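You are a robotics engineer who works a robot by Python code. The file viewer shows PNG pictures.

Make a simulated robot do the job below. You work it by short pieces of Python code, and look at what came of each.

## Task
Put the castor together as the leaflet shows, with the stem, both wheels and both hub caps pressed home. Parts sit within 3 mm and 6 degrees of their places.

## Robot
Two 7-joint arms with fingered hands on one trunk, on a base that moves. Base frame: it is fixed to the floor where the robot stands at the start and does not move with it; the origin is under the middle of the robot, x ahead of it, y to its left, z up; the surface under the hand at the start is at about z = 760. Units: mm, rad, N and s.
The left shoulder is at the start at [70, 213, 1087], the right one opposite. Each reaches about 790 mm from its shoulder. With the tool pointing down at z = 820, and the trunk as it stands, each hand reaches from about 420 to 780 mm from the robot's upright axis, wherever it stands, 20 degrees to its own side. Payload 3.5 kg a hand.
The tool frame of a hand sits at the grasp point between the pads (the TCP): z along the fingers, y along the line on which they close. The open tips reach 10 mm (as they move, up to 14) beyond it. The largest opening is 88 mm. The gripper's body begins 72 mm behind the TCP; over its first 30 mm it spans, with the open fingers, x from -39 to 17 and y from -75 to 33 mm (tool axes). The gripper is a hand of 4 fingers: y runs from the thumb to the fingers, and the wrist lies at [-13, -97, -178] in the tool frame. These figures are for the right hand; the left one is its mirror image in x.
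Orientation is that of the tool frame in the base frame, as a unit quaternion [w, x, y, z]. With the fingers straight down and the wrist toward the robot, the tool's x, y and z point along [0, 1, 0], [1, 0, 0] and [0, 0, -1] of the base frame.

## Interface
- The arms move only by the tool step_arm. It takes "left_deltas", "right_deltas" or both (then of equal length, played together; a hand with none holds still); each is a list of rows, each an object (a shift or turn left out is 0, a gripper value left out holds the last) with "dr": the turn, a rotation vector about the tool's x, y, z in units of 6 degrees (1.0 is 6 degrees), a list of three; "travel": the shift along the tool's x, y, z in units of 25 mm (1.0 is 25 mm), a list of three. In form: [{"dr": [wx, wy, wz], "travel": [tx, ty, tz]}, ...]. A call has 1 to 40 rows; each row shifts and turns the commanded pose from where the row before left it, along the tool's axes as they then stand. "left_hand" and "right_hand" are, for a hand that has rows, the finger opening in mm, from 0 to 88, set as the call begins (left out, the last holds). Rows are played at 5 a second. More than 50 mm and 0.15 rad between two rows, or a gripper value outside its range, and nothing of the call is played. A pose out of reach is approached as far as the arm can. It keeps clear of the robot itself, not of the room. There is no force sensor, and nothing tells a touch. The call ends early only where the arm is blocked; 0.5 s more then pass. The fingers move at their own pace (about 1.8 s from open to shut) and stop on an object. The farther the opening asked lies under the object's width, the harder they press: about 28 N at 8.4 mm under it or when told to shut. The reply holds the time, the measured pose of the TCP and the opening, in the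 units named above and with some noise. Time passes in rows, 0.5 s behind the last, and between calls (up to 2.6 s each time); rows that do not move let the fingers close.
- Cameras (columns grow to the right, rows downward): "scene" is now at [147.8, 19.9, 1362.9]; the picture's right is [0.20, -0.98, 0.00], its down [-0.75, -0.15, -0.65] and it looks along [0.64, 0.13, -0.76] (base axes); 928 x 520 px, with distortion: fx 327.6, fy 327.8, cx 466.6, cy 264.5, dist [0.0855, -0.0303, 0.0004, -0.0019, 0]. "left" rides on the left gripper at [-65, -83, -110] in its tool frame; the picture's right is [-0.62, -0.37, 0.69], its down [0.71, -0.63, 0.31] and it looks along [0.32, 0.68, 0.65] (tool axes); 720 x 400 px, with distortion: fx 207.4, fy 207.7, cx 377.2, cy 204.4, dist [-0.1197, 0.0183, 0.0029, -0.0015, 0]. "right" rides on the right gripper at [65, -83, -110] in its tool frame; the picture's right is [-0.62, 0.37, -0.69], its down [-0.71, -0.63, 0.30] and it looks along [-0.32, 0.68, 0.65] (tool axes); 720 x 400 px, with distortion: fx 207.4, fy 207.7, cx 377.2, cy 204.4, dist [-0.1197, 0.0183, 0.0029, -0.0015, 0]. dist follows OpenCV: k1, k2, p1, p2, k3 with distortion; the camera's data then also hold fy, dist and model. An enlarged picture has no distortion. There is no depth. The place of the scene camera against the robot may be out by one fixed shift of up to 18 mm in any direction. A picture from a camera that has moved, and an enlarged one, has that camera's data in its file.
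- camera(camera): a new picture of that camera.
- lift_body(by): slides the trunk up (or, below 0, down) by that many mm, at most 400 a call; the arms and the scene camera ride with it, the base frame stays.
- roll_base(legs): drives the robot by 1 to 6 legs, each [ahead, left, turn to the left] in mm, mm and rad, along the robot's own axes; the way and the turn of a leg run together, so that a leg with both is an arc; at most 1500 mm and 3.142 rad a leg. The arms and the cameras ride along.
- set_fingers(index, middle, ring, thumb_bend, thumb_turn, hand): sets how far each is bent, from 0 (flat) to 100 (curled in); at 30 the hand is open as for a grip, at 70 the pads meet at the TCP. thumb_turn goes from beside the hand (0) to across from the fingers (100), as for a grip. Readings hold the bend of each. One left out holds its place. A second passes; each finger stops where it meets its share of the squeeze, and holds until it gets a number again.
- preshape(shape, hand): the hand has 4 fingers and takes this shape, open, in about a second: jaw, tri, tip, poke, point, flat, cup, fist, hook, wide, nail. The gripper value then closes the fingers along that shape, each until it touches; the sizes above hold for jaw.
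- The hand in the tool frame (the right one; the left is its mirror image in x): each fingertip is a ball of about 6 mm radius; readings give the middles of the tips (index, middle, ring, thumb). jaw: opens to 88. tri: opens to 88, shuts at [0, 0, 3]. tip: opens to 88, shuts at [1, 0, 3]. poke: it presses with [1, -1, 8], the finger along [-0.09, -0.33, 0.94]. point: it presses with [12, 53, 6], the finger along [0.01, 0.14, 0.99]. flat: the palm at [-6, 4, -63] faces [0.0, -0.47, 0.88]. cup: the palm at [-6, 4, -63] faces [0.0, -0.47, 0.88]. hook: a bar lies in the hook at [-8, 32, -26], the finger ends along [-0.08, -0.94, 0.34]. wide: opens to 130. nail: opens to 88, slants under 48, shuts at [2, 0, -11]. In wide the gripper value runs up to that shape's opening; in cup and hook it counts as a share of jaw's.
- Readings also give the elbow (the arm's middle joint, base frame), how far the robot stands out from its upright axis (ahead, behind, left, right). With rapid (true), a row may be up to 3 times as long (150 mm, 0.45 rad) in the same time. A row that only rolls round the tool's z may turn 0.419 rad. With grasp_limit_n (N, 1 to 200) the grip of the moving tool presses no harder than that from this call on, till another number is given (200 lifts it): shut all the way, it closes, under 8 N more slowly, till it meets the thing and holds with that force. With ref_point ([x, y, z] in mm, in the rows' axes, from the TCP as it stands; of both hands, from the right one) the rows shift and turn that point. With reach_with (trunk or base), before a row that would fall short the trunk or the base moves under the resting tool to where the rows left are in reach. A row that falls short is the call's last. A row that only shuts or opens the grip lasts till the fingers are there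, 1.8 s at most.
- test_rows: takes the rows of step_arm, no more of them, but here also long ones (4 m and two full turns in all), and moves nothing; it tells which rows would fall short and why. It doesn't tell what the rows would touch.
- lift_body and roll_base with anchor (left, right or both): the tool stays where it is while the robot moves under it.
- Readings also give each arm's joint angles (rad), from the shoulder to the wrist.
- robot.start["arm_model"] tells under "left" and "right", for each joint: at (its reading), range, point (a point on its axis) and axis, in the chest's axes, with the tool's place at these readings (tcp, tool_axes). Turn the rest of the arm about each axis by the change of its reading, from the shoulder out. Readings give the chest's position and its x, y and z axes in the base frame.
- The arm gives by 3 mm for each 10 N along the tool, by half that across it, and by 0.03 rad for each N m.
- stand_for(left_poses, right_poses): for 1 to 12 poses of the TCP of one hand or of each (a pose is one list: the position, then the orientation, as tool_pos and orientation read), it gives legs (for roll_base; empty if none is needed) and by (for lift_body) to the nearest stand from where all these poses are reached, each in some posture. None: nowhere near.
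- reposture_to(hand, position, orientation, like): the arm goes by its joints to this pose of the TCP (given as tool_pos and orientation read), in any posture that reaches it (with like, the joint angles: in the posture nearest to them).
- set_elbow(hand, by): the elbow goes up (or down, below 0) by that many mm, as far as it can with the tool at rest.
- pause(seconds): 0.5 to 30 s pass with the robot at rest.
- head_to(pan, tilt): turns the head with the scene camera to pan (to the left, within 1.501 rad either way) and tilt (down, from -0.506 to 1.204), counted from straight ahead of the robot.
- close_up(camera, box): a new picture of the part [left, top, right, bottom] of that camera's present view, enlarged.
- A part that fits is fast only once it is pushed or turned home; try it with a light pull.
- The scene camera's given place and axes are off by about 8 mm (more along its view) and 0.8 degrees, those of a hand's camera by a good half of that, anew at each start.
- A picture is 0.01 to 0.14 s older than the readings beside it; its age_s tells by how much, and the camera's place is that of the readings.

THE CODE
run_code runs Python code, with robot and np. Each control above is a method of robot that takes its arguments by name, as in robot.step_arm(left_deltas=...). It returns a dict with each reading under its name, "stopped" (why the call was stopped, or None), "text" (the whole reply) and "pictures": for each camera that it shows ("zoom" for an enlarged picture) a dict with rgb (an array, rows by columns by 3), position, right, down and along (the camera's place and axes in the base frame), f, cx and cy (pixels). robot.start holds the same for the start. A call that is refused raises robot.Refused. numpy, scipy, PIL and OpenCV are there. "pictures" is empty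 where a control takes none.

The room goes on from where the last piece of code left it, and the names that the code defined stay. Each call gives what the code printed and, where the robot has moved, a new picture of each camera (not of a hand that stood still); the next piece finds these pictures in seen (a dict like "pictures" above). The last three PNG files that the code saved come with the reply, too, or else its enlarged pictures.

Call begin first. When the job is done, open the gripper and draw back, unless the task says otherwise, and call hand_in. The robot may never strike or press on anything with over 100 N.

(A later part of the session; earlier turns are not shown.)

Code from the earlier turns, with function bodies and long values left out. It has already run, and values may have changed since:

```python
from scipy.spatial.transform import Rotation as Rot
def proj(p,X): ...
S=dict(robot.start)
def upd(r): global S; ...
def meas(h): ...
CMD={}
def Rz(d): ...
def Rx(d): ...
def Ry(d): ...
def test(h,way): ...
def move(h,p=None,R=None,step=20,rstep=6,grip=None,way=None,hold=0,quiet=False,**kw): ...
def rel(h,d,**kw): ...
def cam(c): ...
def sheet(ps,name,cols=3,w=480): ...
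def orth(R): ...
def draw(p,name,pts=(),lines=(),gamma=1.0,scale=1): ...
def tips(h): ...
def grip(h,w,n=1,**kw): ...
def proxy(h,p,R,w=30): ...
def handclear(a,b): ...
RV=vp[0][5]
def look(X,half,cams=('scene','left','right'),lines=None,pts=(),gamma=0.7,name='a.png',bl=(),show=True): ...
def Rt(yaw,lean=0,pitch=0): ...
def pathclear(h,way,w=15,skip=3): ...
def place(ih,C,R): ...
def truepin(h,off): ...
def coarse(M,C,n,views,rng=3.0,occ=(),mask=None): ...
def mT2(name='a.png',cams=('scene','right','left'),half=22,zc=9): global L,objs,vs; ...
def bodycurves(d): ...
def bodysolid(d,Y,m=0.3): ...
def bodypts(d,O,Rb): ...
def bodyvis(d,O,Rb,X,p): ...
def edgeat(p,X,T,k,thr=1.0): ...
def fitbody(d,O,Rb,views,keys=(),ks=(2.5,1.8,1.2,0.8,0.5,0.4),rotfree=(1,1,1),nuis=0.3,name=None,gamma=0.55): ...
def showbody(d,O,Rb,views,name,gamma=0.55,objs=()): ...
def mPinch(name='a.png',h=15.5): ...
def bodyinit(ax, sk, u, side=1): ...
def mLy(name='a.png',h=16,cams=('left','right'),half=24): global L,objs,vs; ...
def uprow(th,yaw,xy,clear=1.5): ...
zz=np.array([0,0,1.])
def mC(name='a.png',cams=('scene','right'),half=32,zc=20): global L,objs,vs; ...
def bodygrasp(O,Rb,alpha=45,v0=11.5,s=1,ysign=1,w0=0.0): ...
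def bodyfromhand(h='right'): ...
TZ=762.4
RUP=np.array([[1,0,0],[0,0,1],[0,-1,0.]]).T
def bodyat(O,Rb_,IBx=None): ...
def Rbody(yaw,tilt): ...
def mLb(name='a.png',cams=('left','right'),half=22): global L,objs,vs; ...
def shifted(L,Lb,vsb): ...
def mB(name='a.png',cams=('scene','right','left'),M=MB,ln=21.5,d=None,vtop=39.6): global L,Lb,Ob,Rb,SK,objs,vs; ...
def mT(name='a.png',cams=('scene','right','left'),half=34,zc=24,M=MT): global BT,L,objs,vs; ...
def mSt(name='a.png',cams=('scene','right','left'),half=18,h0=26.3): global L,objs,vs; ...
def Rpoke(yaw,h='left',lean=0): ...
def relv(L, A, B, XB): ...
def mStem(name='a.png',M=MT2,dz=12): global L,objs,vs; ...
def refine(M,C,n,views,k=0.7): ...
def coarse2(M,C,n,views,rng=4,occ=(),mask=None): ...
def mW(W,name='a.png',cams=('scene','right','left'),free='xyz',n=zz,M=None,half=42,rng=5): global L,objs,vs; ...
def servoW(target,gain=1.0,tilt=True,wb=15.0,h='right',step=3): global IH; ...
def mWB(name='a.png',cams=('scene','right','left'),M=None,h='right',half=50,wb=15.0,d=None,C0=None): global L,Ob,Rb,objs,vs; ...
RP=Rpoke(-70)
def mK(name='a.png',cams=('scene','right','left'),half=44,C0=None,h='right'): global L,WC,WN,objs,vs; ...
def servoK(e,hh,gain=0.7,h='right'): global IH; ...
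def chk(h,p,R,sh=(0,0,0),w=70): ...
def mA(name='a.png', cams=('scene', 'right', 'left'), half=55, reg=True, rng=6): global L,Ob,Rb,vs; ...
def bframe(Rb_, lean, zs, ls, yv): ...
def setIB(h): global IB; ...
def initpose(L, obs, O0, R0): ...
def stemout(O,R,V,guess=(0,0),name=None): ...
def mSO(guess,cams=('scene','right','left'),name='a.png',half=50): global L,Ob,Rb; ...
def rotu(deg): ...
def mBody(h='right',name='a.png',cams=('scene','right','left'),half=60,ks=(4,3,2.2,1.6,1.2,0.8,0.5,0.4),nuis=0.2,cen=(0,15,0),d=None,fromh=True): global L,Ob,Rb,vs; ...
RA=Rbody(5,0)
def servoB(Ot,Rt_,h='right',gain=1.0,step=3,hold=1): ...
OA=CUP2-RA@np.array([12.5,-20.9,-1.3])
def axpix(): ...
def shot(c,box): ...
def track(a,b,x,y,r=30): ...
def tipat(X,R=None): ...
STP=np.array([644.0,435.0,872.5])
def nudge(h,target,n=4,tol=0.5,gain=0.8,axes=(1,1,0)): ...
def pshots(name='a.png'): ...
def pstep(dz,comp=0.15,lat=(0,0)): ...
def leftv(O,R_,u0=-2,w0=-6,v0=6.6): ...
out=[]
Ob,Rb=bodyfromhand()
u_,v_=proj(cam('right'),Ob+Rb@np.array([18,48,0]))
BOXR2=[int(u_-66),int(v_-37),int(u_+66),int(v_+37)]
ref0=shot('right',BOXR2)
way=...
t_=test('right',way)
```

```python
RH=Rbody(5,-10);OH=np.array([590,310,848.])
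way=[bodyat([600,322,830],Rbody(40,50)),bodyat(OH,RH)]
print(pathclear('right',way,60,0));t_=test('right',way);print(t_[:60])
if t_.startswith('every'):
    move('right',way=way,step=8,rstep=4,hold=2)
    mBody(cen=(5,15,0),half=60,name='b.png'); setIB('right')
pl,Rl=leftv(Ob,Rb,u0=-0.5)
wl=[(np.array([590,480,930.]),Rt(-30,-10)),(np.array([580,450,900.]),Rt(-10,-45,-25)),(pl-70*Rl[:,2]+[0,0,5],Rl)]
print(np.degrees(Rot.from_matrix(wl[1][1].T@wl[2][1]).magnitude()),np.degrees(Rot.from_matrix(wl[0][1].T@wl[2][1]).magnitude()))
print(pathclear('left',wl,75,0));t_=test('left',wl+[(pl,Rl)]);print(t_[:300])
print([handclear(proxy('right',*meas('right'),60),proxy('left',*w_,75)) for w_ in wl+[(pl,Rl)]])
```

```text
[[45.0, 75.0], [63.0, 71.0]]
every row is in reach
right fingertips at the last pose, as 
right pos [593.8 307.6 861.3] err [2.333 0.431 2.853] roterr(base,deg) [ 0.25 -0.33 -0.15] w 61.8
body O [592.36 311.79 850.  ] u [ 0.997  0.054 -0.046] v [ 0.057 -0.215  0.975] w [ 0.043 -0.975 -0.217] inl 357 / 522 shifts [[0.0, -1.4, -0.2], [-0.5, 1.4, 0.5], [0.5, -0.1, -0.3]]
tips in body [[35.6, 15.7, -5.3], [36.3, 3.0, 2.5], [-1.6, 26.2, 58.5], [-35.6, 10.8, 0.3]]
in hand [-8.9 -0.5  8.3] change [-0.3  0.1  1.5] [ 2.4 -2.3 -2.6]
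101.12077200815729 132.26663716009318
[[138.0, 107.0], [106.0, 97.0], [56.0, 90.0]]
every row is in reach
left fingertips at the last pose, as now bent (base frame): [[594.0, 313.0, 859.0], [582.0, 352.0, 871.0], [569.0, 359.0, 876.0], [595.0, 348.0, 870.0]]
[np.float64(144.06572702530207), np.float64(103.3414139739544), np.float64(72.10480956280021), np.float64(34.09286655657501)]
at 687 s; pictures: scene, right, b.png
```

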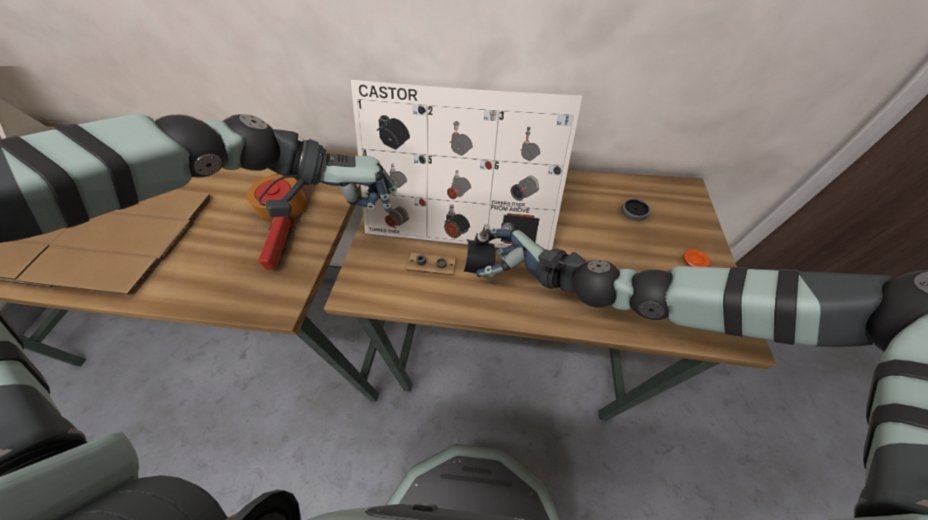

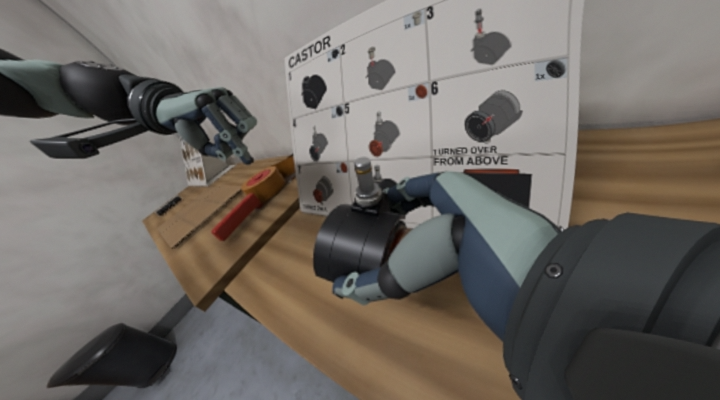

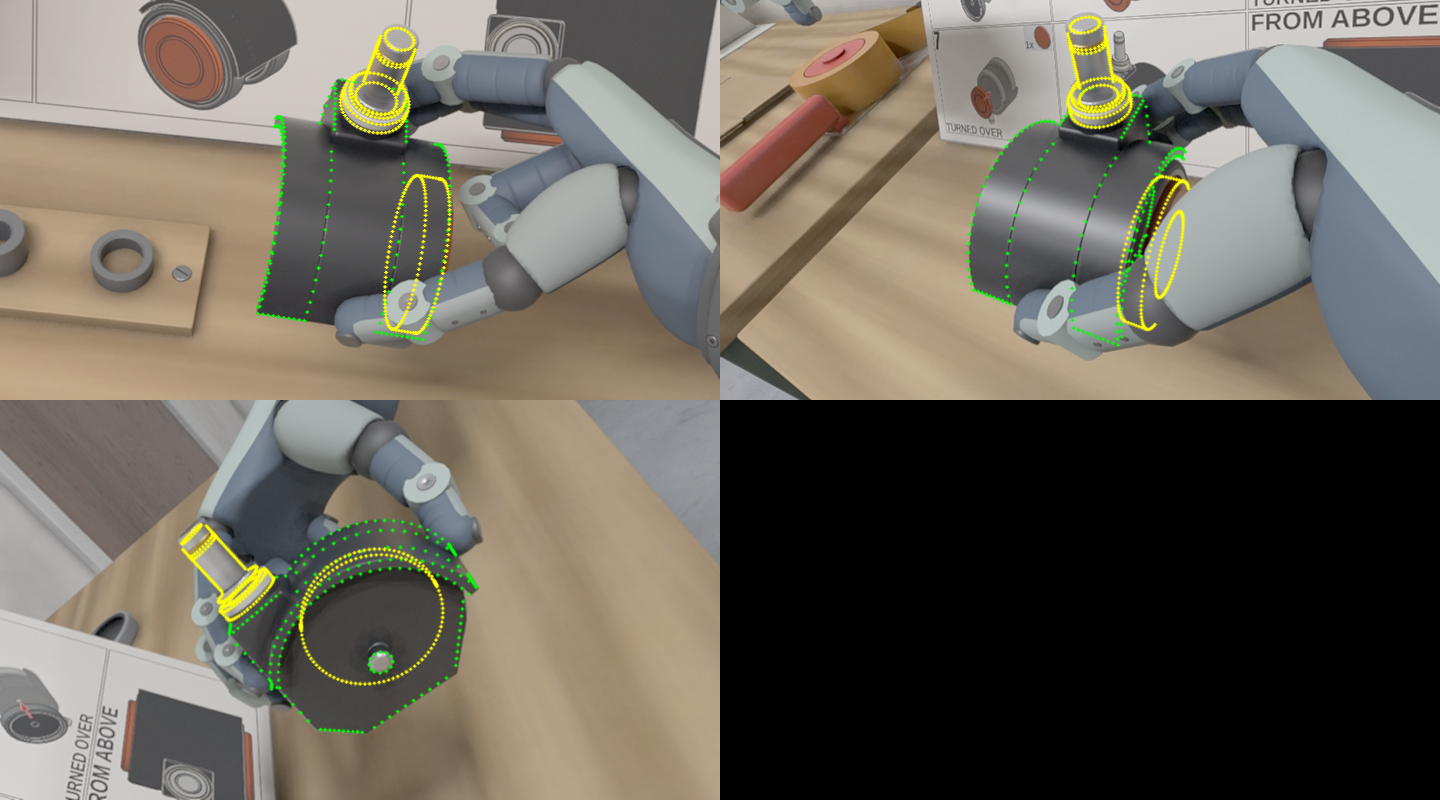

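```python
wl=[(np.array([590,480,930.]),Rt(-30,-10)),(pl-70*Rl[:,2]+[0,0,5],Rl)]
print(pathclear('left',wl,75,0));t_=test('left',wl+[(pl,Rl)]);print(t_[:60])
if t_.startswith('every'):
    move('left',way=wl[:1])
    upd(robot.preshape(shape='tri',hand='left'))
    move('left',way=wl[1:],grip=74,hold=1,grasp_limit_n=6)
    move('left',pl-30*Rl[:,2],Rl,step=8,hold=2)
    print(S['left_fingertips'],S['left_joint angles'])
    mBody(cen=(0,8,-10),half=62,name='b.png'); setIB('right')
    print('left tips in body',((tips('left')-Ob)@Rb).round(1))
```

```text
[[138.0, 107.0], [56.0, 96.0]]
every row is in reach
left fingertips at the last pose, as n
left pos [590.7 478.  931.8] err [ 0.7 -2.   1.8] roterr(base,deg) [-0.12  0.14  0.13] w 0.1
left pos [586.9 383.3 879. ] err [-2.072 -1.164  1.046] roterr(base,deg) [0.04 0.03 0.04] w 74.7
left pos [590.7 345.1 865.9] err [ 0.01  -0.355  1.627] roterr(base,deg) [ 0.11  0.06 -0.29] w 74.7
[[-7.3, 43.1, 4.0], [7.6, 43.7, 3.8], [20.9, -6.5, -45.1], [0.5, -43.8, 3.5]] [1.808, 0.78, 1.108, 1.778, 0.606, -0.452, 1.236]
body O [592.62 313.48 848.11] u [ 0.997  0.067 -0.039] v [ 0.053 -0.221  0.974] w [ 0.056 -0.973 -0.224] inl 300 / 484 shifts [[-0.7, -0.1, -0.6], [-0.7, 1.4, 0.1], [1.4, -1.3, 0.5]]
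tips in body [[36.0, 17.2, -4.9], [35.6, 5.1, 4.3], [-3.1, 29.0, 59.4], [-36.7, 13.4, 1.0]]
in hand [-9.9  0.2 10.6] change [-1.   0.7  2.3] [0.6 0.9 0.2]
left tips in body [[  6.5 -32.9 -30.6]
 [ -8.4 -33.4 -31. ]
 [-20.5  16.7 -80.4]
 [ -0.9  54.1 -31.5]]
at 697 s; pictures: scene, left, b.png
```

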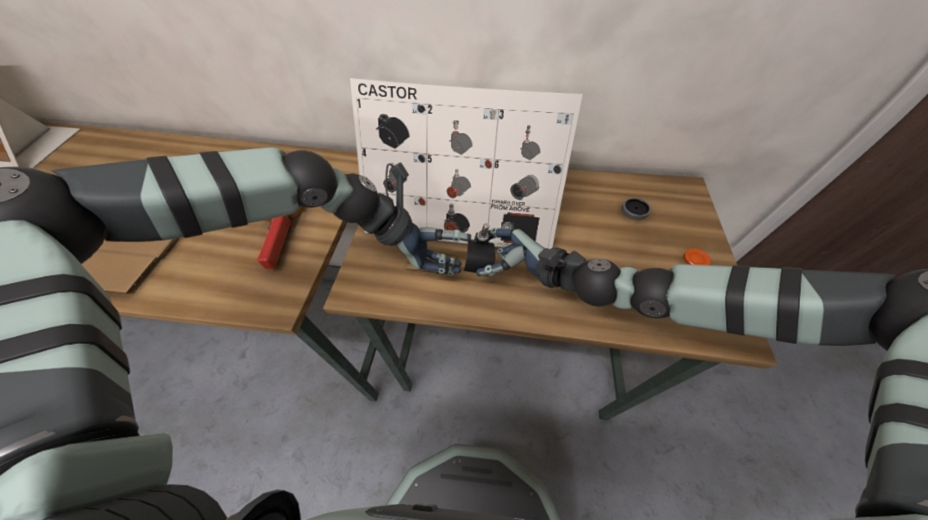

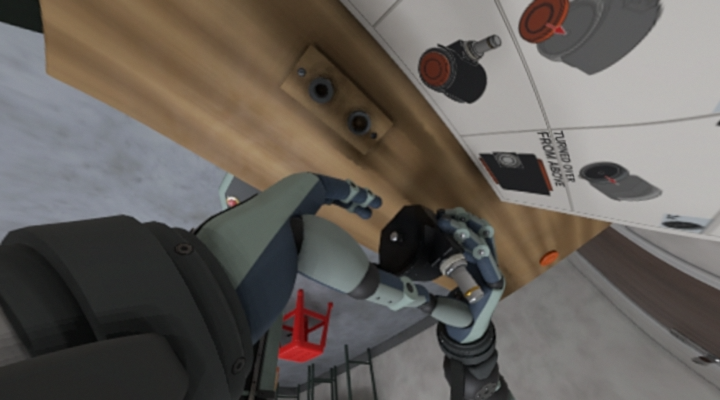

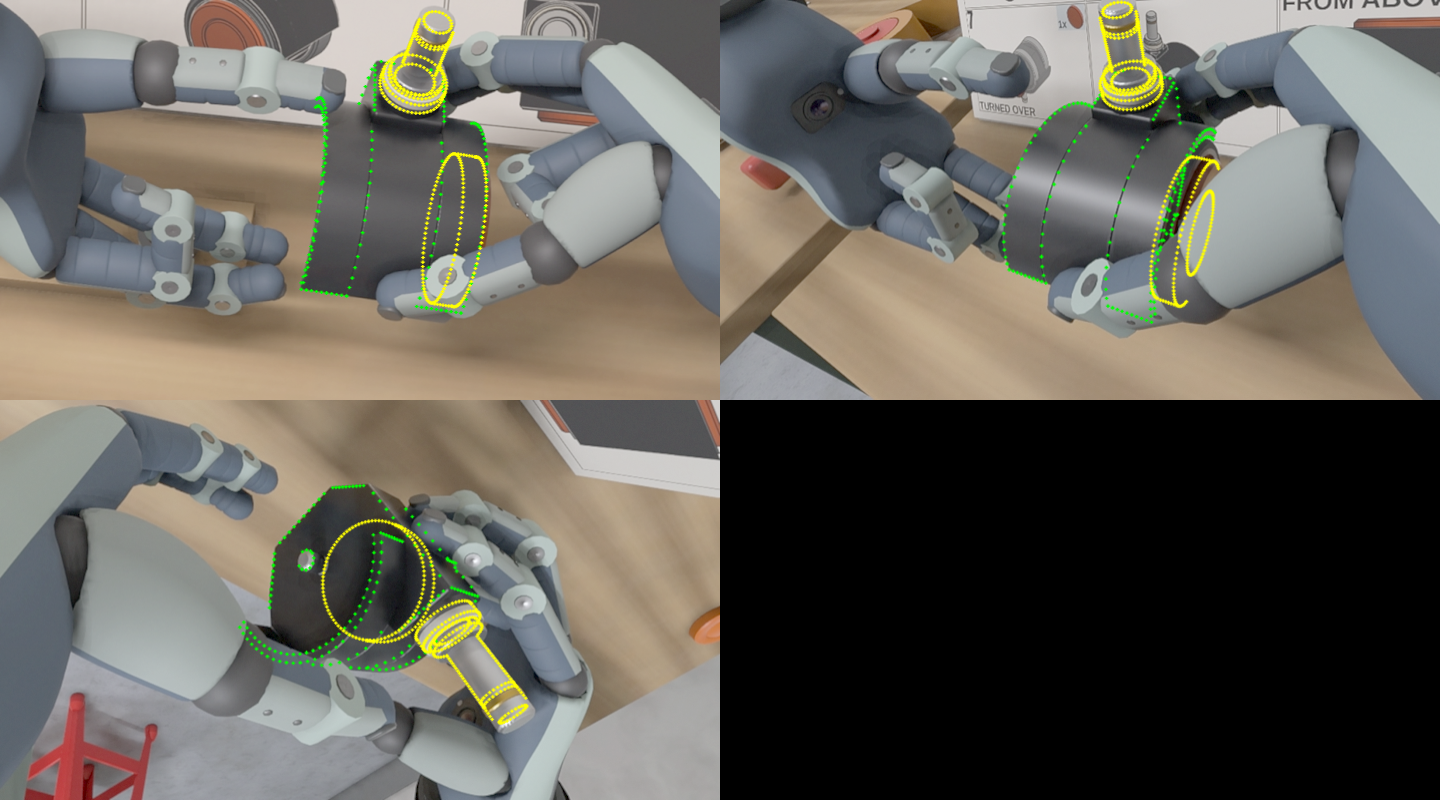

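```python
rel('left',Rb@np.array([0.3,-3.0,6]),step=4,quiet=True)
rel('left',Rb@np.array([0,0,21]),step=4,hold=2)
mBody(cen=(0,8,-5),half=55,name='b.png')
print('left tips in body',((tips('left')-Ob)@Rb).round(1))
```

```text
left pos [591.5 318.7 857.9] err [-0.854 -1.165  2.597] roterr(base,deg) [-0.06 -0.01 -0.37] w 74.7
body O [592.36 312.98 848.68] u [ 0.997  0.064 -0.041] v [ 0.054 -0.212  0.976] w [ 0.054 -0.975 -0.215] inl 325 / 475 shifts [[-0.6, -0.3, -0.7], [-0.6, 1.5, 0.2], [1.2, -1.3, 0.4]]
tips in body [[36.2, 16.7, -5.1], [36.0, 4.5, 4.0], [-2.7, 27.9, 59.4], [-36.4, 12.7, 0.9]]
left tips in body [[  6.3 -35.4  -3.6]
 [ -8.6 -36.   -4. ]
 [-21.   14.3 -53.1]
 [ -1.4  51.5  -4. ]]
at 699 s; pictures: scene, left, b.png
```

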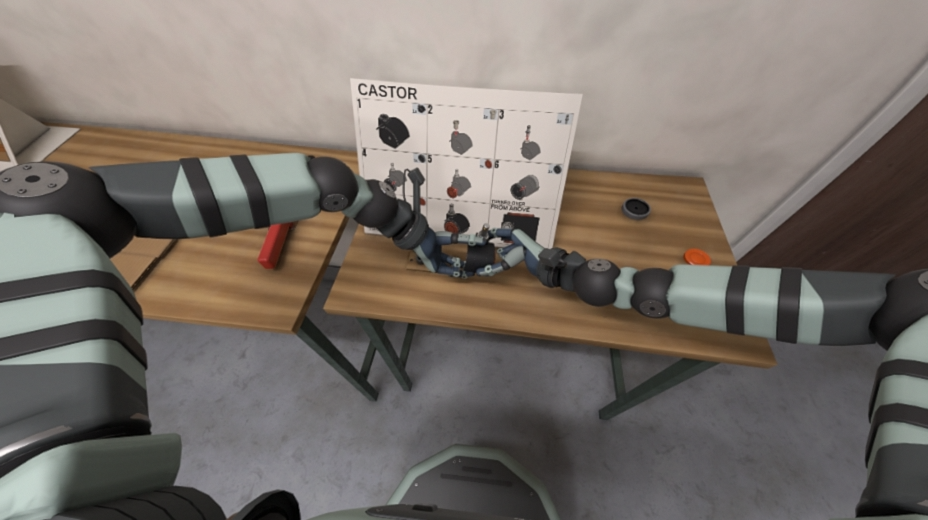

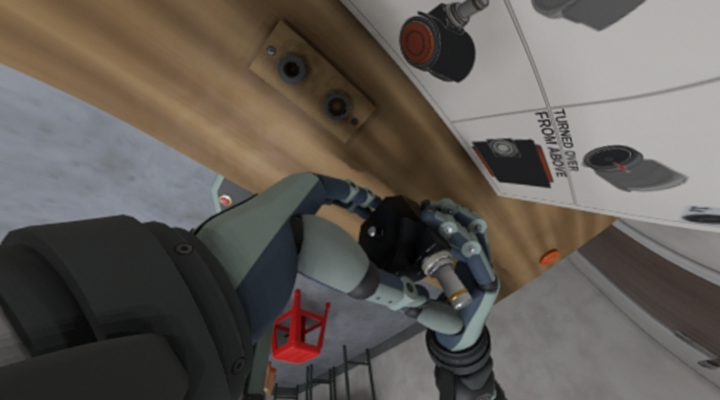

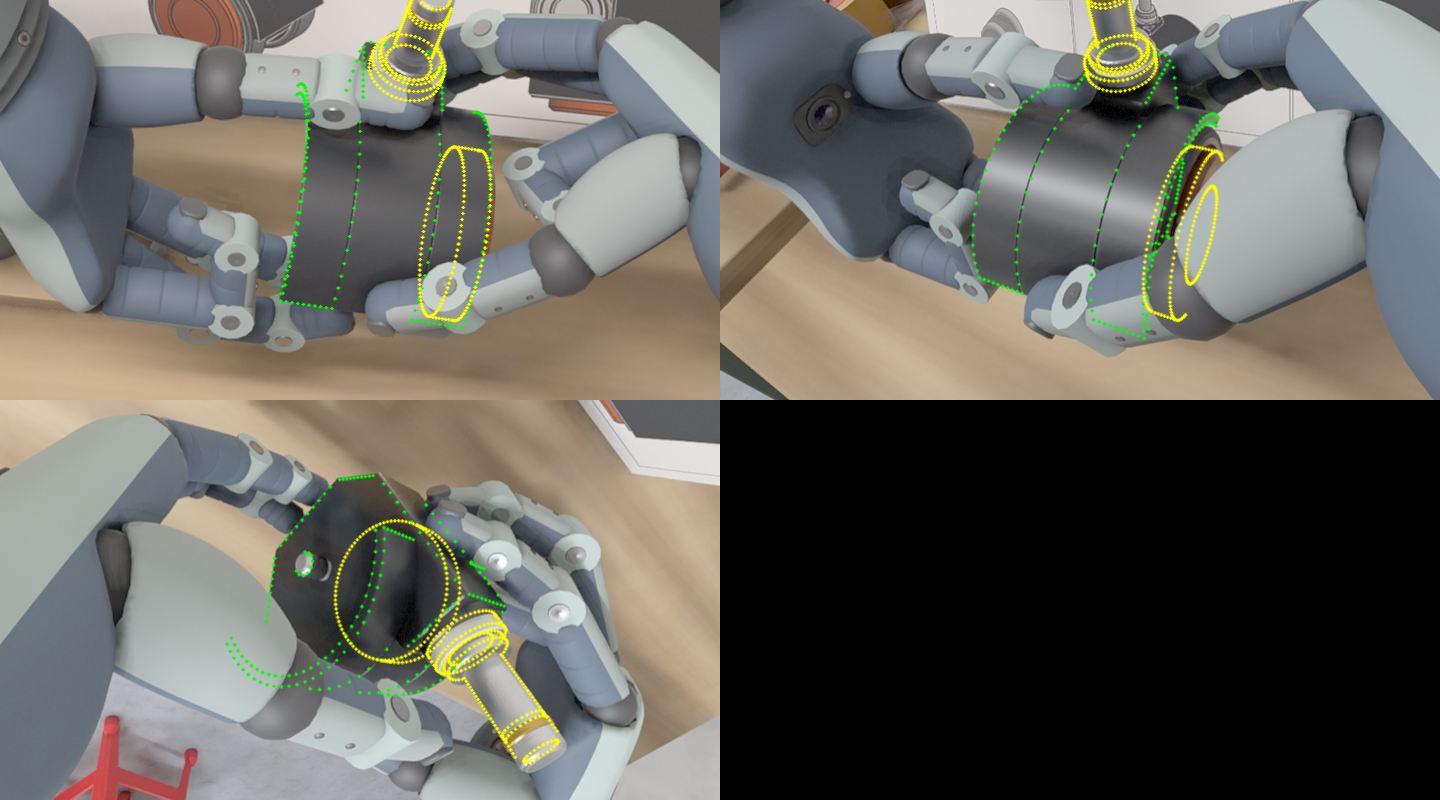

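```python
rel('left',Rb@np.array([0.7,-1.2,0.5]),step=2,hold=1)
grip('left',63,2,grasp_limit_n=6)
print('left tips in body',((tips('left')-Ob)@Rb).round(1))
grip('left',0,1,grasp_limit_n=6);grip('left',0,3,grasp_limit_n=6)
mBody(cen=(0,8,-5),half=55,name='b.png')
print('left tips in body',((tips('left')-Ob)@Rb).round(1))
```

```text
left pos [591.6 318.8 855.8] err [-1.414 -0.877  1.804] roterr(base,deg) [ 0.11  0.05 -0.13] w 74.7
left w 64.5 [[-6.5, 37.5, 3.3], [7.9, 37.0, 2.9], [20.9, -6.5, -45.1], [0.2, -38.5, 3.2]] [41.0, 42.0, 95.0, 41.0, 99.0]
left tips in body [[  5.7 -31.8  -3.8]
 [ -8.7 -31.3  -4.4]
 [-21.   12.5 -52.4]
 [ -0.8  44.2  -3.7]]
left w 52.7 [[-6.6, 32.2, 4.9], [6.5, 32.0, 4.0], [20.7, -5.8, -46.9], [-0.3, -33.9, 2.0]] [46.0, 47.0, 95.0, 46.0, 99.0]
left w 52.2 [[-8.2, 31.4, 3.6], [7.3, 30.8, 3.2], [21.6, -6.4, -51.9], [-0.6, -33.6, 3.7]] [47.0, 47.0, 100.0, 46.0, 99.0]
body O [592.4  312.61 848.92] u [ 0.997  0.063 -0.033] v [ 0.045 -0.205  0.978] w [ 0.055 -0.977 -0.207] inl 310 / 465 shifts [[-0.5, -0.4, -0.5], [-0.6, 1.6, 0.2], [1.1, -1.2, 0.2]]
tips in body [[35.5, 16.5, -5.9], [36.1, 3.5, 3.8], [-2.4, 26.7, 59.4], [-35.8, 12.8, -0.1]]
left tips in body [[  7.1 -26.1  -3.9]
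 [ -8.4 -25.4  -4.5]
 [-21.7  12.6 -59.3]
 [  0.1  38.9  -3.1]]
at 703 s; pictures: scene, left, b.png
```

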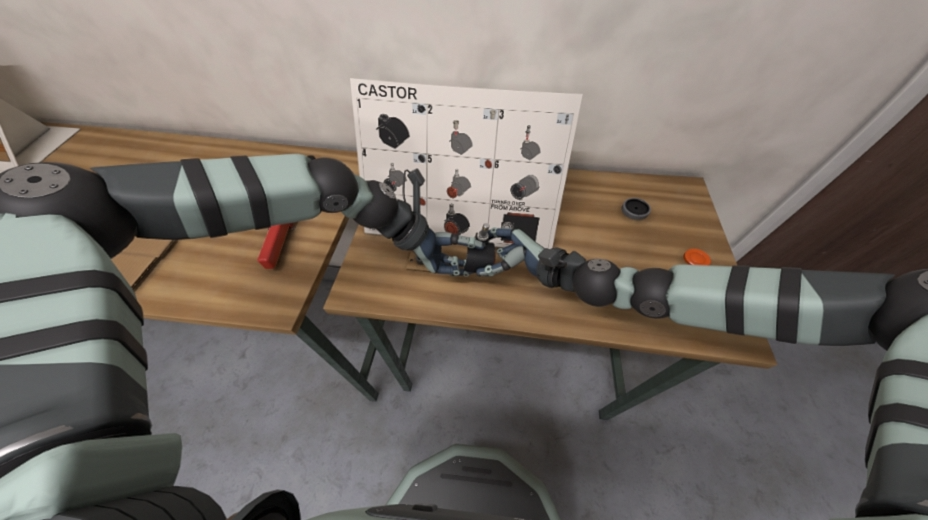

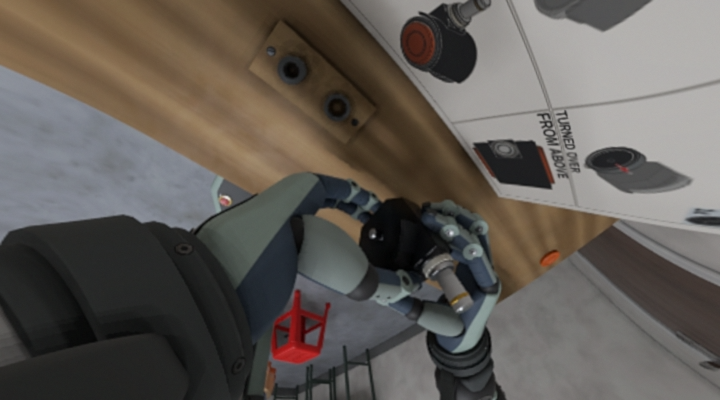

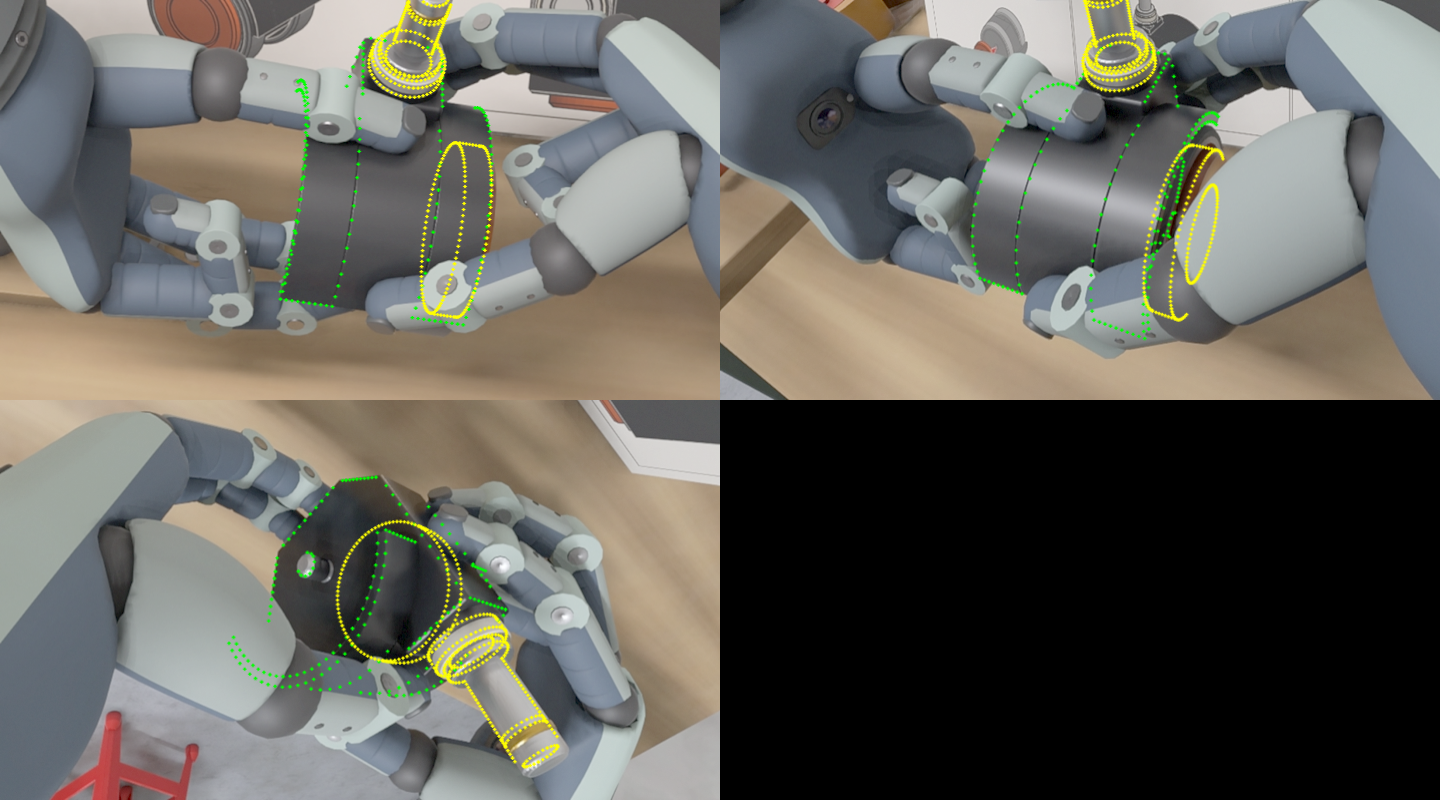

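```python
grip('left',0,2,grasp_limit_n=8)
setIB('left')
grip('right',70,3)
mBody('left',cen=(0,8,-5),half=55,name='b.png');setIB('left')
print(S['left_fingertips'],S['left_gripper_width'])
```

```text
left w 50.5 [[-8.2, 30.9, 3.0], [7.3, 30.8, 3.2], [20.9, -5.0, -54.7], [0.6, -33.3, 1.9]] [47.0, 47.0, 100.0, 47.0, 99.0]
in hand [-0.9  5.3  7.2] change [ 9.   5.1 -3.4] [ 104.6 -107.5   33.5]
right w 69.8 [[7.3, 40.6, 4.2], [-7.8, 41.1, 2.9], [-21.0, -6.4, -46.3], [-0.1, -42.2, 1.8]] [39.0, 38.0, 95.0, 39.0, 98.0]
body O [592.97 313.27 849.19] u [ 0.997  0.065 -0.052] v [ 0.064 -0.199  0.978] w [ 0.054 -0.978 -0.203] inl 315 / 467 shifts [[0.0, 0.2, -0.1], [-0.9, 1.1, 0.0], [0.9, -1.3, 0.1]]
tips in body [[7.1, -25.9, -4.0], [-8.4, -25.9, -4.0], [-22.7, 9.5, -61.4], [-0.9, 37.6, -4.3]]
in hand [-1.4  4.9  6.6] change [-0.5 -0.4 -0.5] [-0.3  0.2 -1. ]
[[-8.2, 30.9, 3.0], [7.3, 30.8, 3.2], [22.1, -3.7, -54.6], [-0.7, -32.6, 1.7]] 50.5
at 706 s; pictures: scene, right, b.png
```

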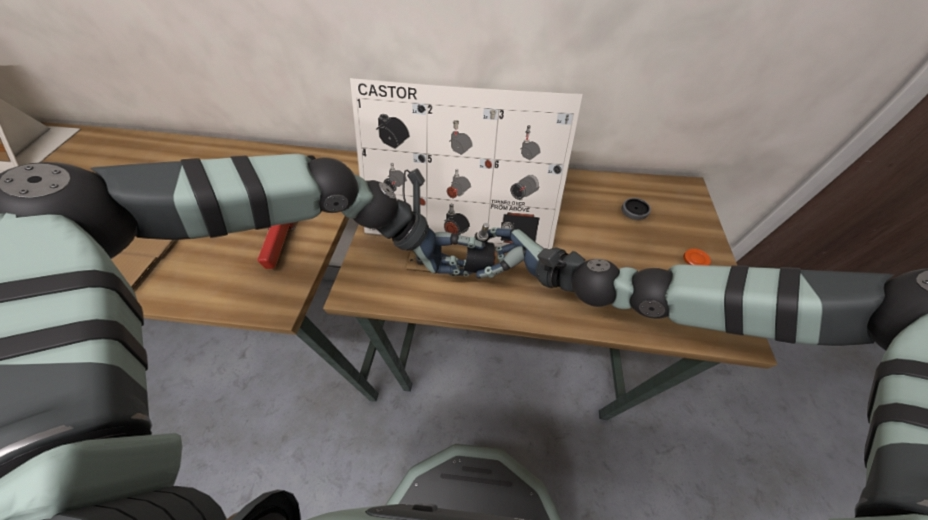

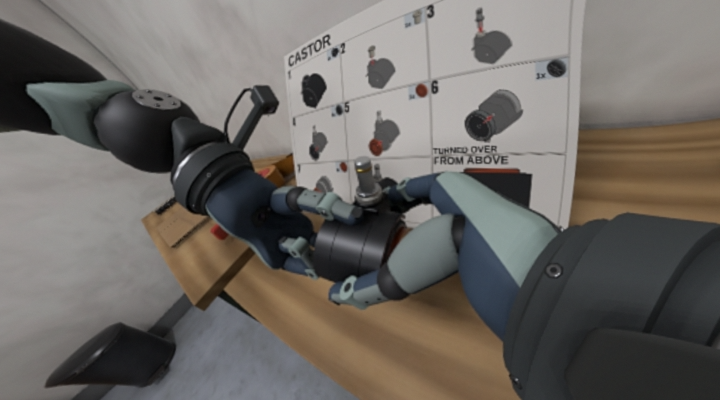

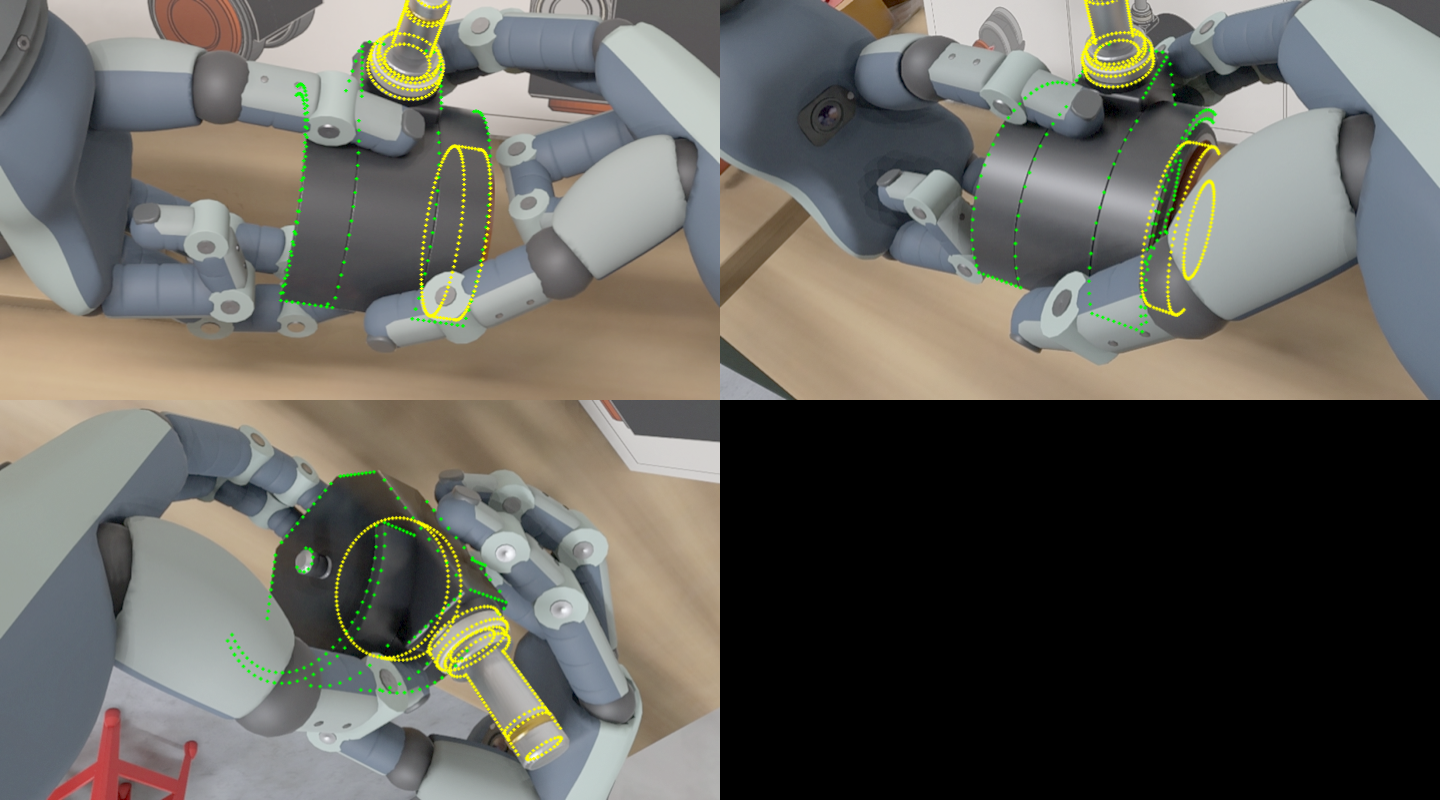

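```python
grip('right',80,2)
pc,Rc=CMD['right']
way=[(pc-Rc[:,2]*45,Rc),(pc-Rc[:,2]*45+[0,-90,5],Rc),(np.array([650,20,835.]),RV)]
print(pathclear('right',way,80,0));t_=test('right',way);print(t_[:60])
if t_.startswith('every'):
    move('right',way=way[:1],step=6);move('right',way=way[1:],step=15,hold=1)
    mBody('left',cen=(0,8,5),half=60,name='b.png');setIB('left')
    L=look(Ob+Rb@np.array([0,0,26]),40,cams=('scene','right'),name='c.png')
def Rflip(psi):
    a=np.radians(psi);v=-np.array([np.cos(a),np.sin(a),0]);w=-zz;return np.stack([np.cross(v,w),v,w],1)
RF=Rflip(-25);OF=np.array([605,200,TZ+29.5])
Rb_s=Rb.copy();rv=Rot.from_matrix(RF@Rb_s.T).as_rotvec();print(np.degrees(np.linalg.norm(rv)))
for t in np.linspace(0,1,6):
    R_=Rot.from_rotvec(rv*t).as_matrix()@Rb_s;print(round(t,1),round(np.degrees(np.arcsin(-R_[2,2]))),R_[:,1].round(2),chk('left',*bodyat([600,290-90*t,815],R_),w=55))
```

```text
right w 81.3 [[7.4, 41.6, 4.2], [-7.3, 45.6, 3.1], [-21.0, -6.4, -46.3], [-0.1, -46.9, 1.5]] [35.0, 33.0, 95.0, 33.0, 98.0]
[[73.0, 63.0], [90.0, 65.0], [40.0, 46.0]]
every row is in reach
right fingertips at the last pose, as 
right pos [595.7 265.9 878.1] err [-0.261  0.043  2.387] roterr(base,deg) [ 0.11 -0.34 -0.15] w 81.3
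right pos [650.9  22.3 838.6] err [0.9 2.3 3.6] roterr(base,deg) [ 0.28 -0.14 -0.39] w 81.3
body O [591.77 313.61 850.3 ] u [ 0.997  0.059 -0.04 ] v [ 0.051 -0.201  0.978] w [ 0.05  -0.978 -0.203] inl 355 / 480 shifts [[0.1, 1.4, 0.1], [-0.9, 0.1, -1.0], [0.8, -1.5, 0.9]]
tips in body [[6.6, -26.0, -3.4], [-8.4, -26.2, -4.0], [-21.6, 8.6, -60.8], [-1.3, 37.9, -2.7]]
in hand [-0.6  4.9  6.1] change [ 0.8 -0.1 -0.5] [ 0.  -0.2  0.7]
134.5630374690096
0.0 12 [ 0.05 -0.2   0.98] (0.0, 0.86, [9.0, 78.0])
0.2 23 [-0.3  -0.32  0.9 ] (0.0, 0.84, [18.0, 63.0])
0.4 37 [-0.63 -0.3   0.71] (0.0, 0.67, [30.0, 54.0])
0.6 54 [-0.87 -0.15  0.47] (0.002, 0.57, [47.0, 52.0])
0.8 72 [-0.97  0.11  0.21] (0.0, 0.48, [64.0, 58.0])
1.0 90 [-0.91  0.42  0.  ] (0.002, 0.43, [72.0, 67.0])
at 715 s; pictures: scene, right, b.png, c.png
```

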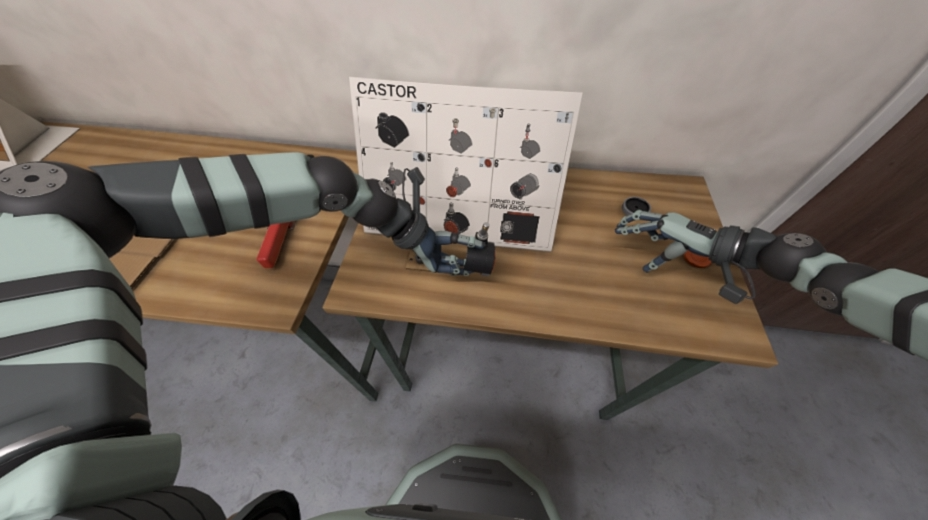

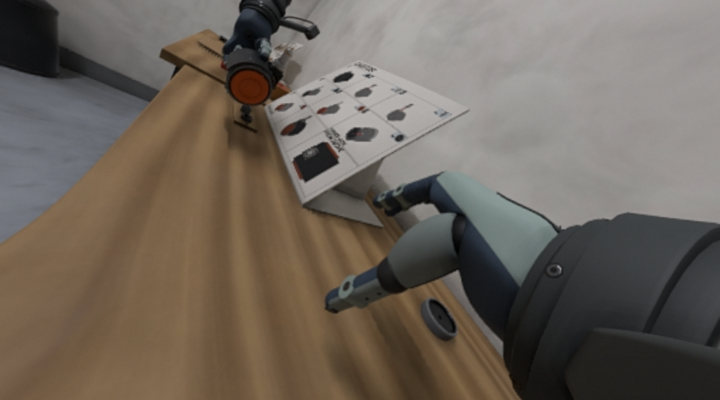

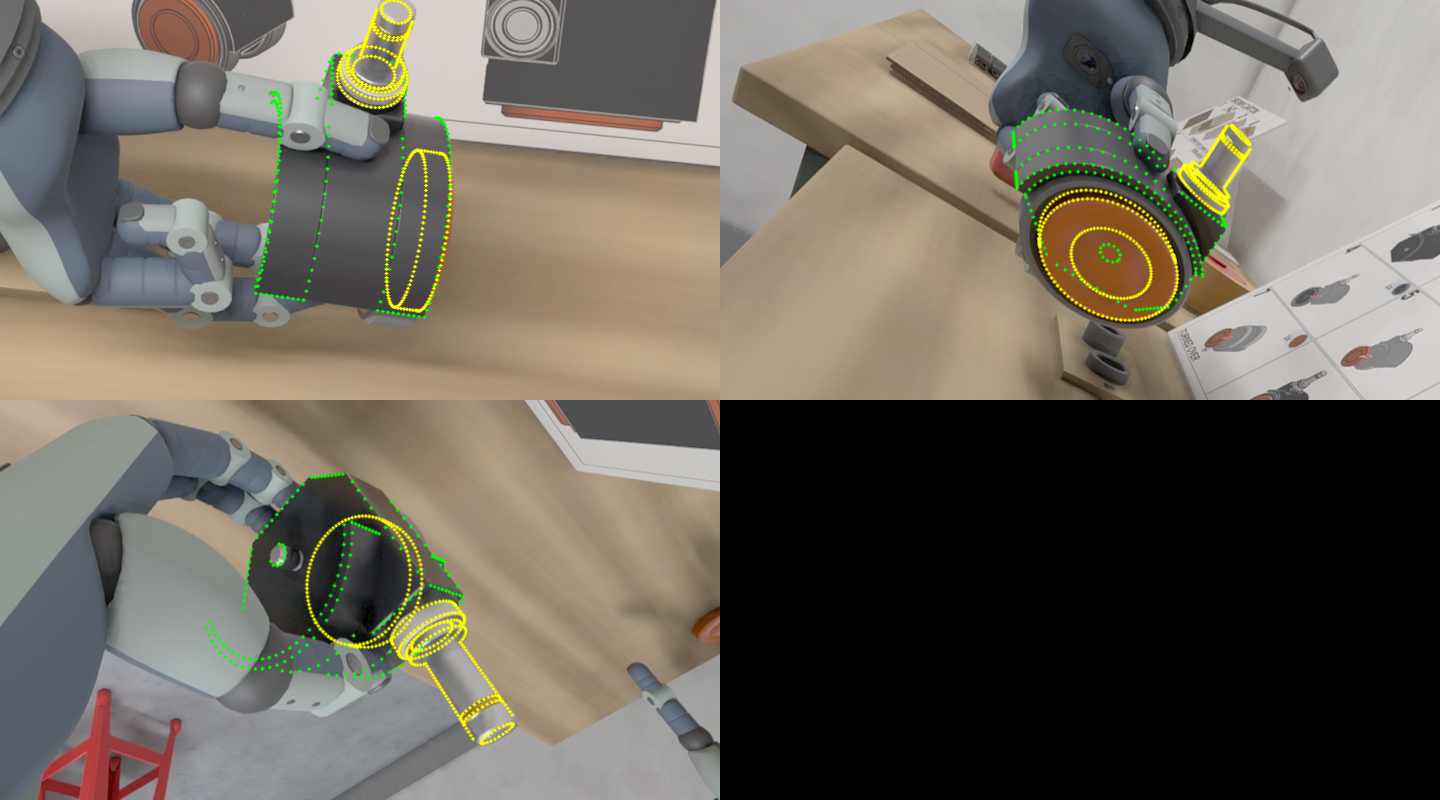

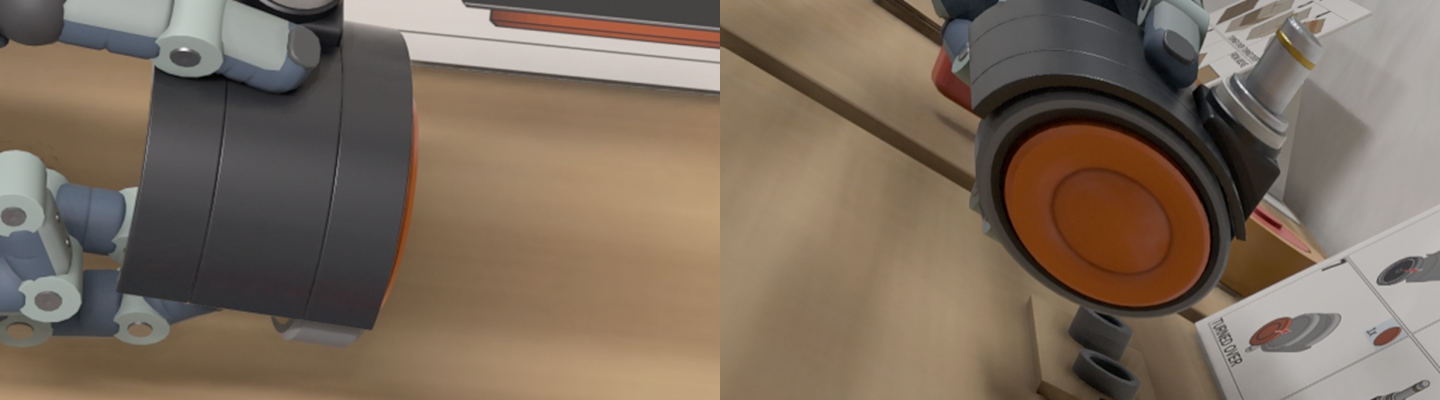

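```python
def flipR(t): return Rot.from_rotvec(rv*t).as_matrix()@Rb_s
way=[bodyat([598,280,835],flipR(0.15)),bodyat([605,255,808],flipR(0.42))]
print(pathclear('left',way,55,0));t_=test('left',way);print(t_[:60])
if t_.startswith('every'):
    move('left',way=way,step=6,rstep=3.5,hold=2)
    mBody('left',cen=(0,8,5),half=55,name='b.png');setIB('left')
    L=look(Ob+Rb@np.array([0,0,22]),40,cams=('scene','right'),name='c.png')
```

```text
[[35.0, 78.0], [16.0, 46.0]]
every row is in reach
left fingertips at the last pose, as n
left pos [601.7 258.1 817.6] err [-1.793  0.013  2.548] roterr(base,deg) [ 0.02  0.05 -0.15] w 50.4
body O [603.99 254.98 810.33] u [ 0.659 -0.68   0.322] v [-0.652 -0.304  0.694] w [-0.374 -0.668 -0.643] inl 355 / 510 shifts [[-0.3, 1.3, -0.3], [0.2, 0.0, 0.4], [0.2, -1.3, -0.1]]
tips in body [[6.3, -25.3, -3.4], [-8.7, -25.7, -3.4], [-24.5, 8.8, -59.9], [-2.1, 39.3, -3.3]]
in hand [-1.1  5.5  6. ] change [-0.5  0.7 -0.1] [ 0.1 -2.2 -0.7]
at 720 s; pictures: scene, left, b.png, c.png
```

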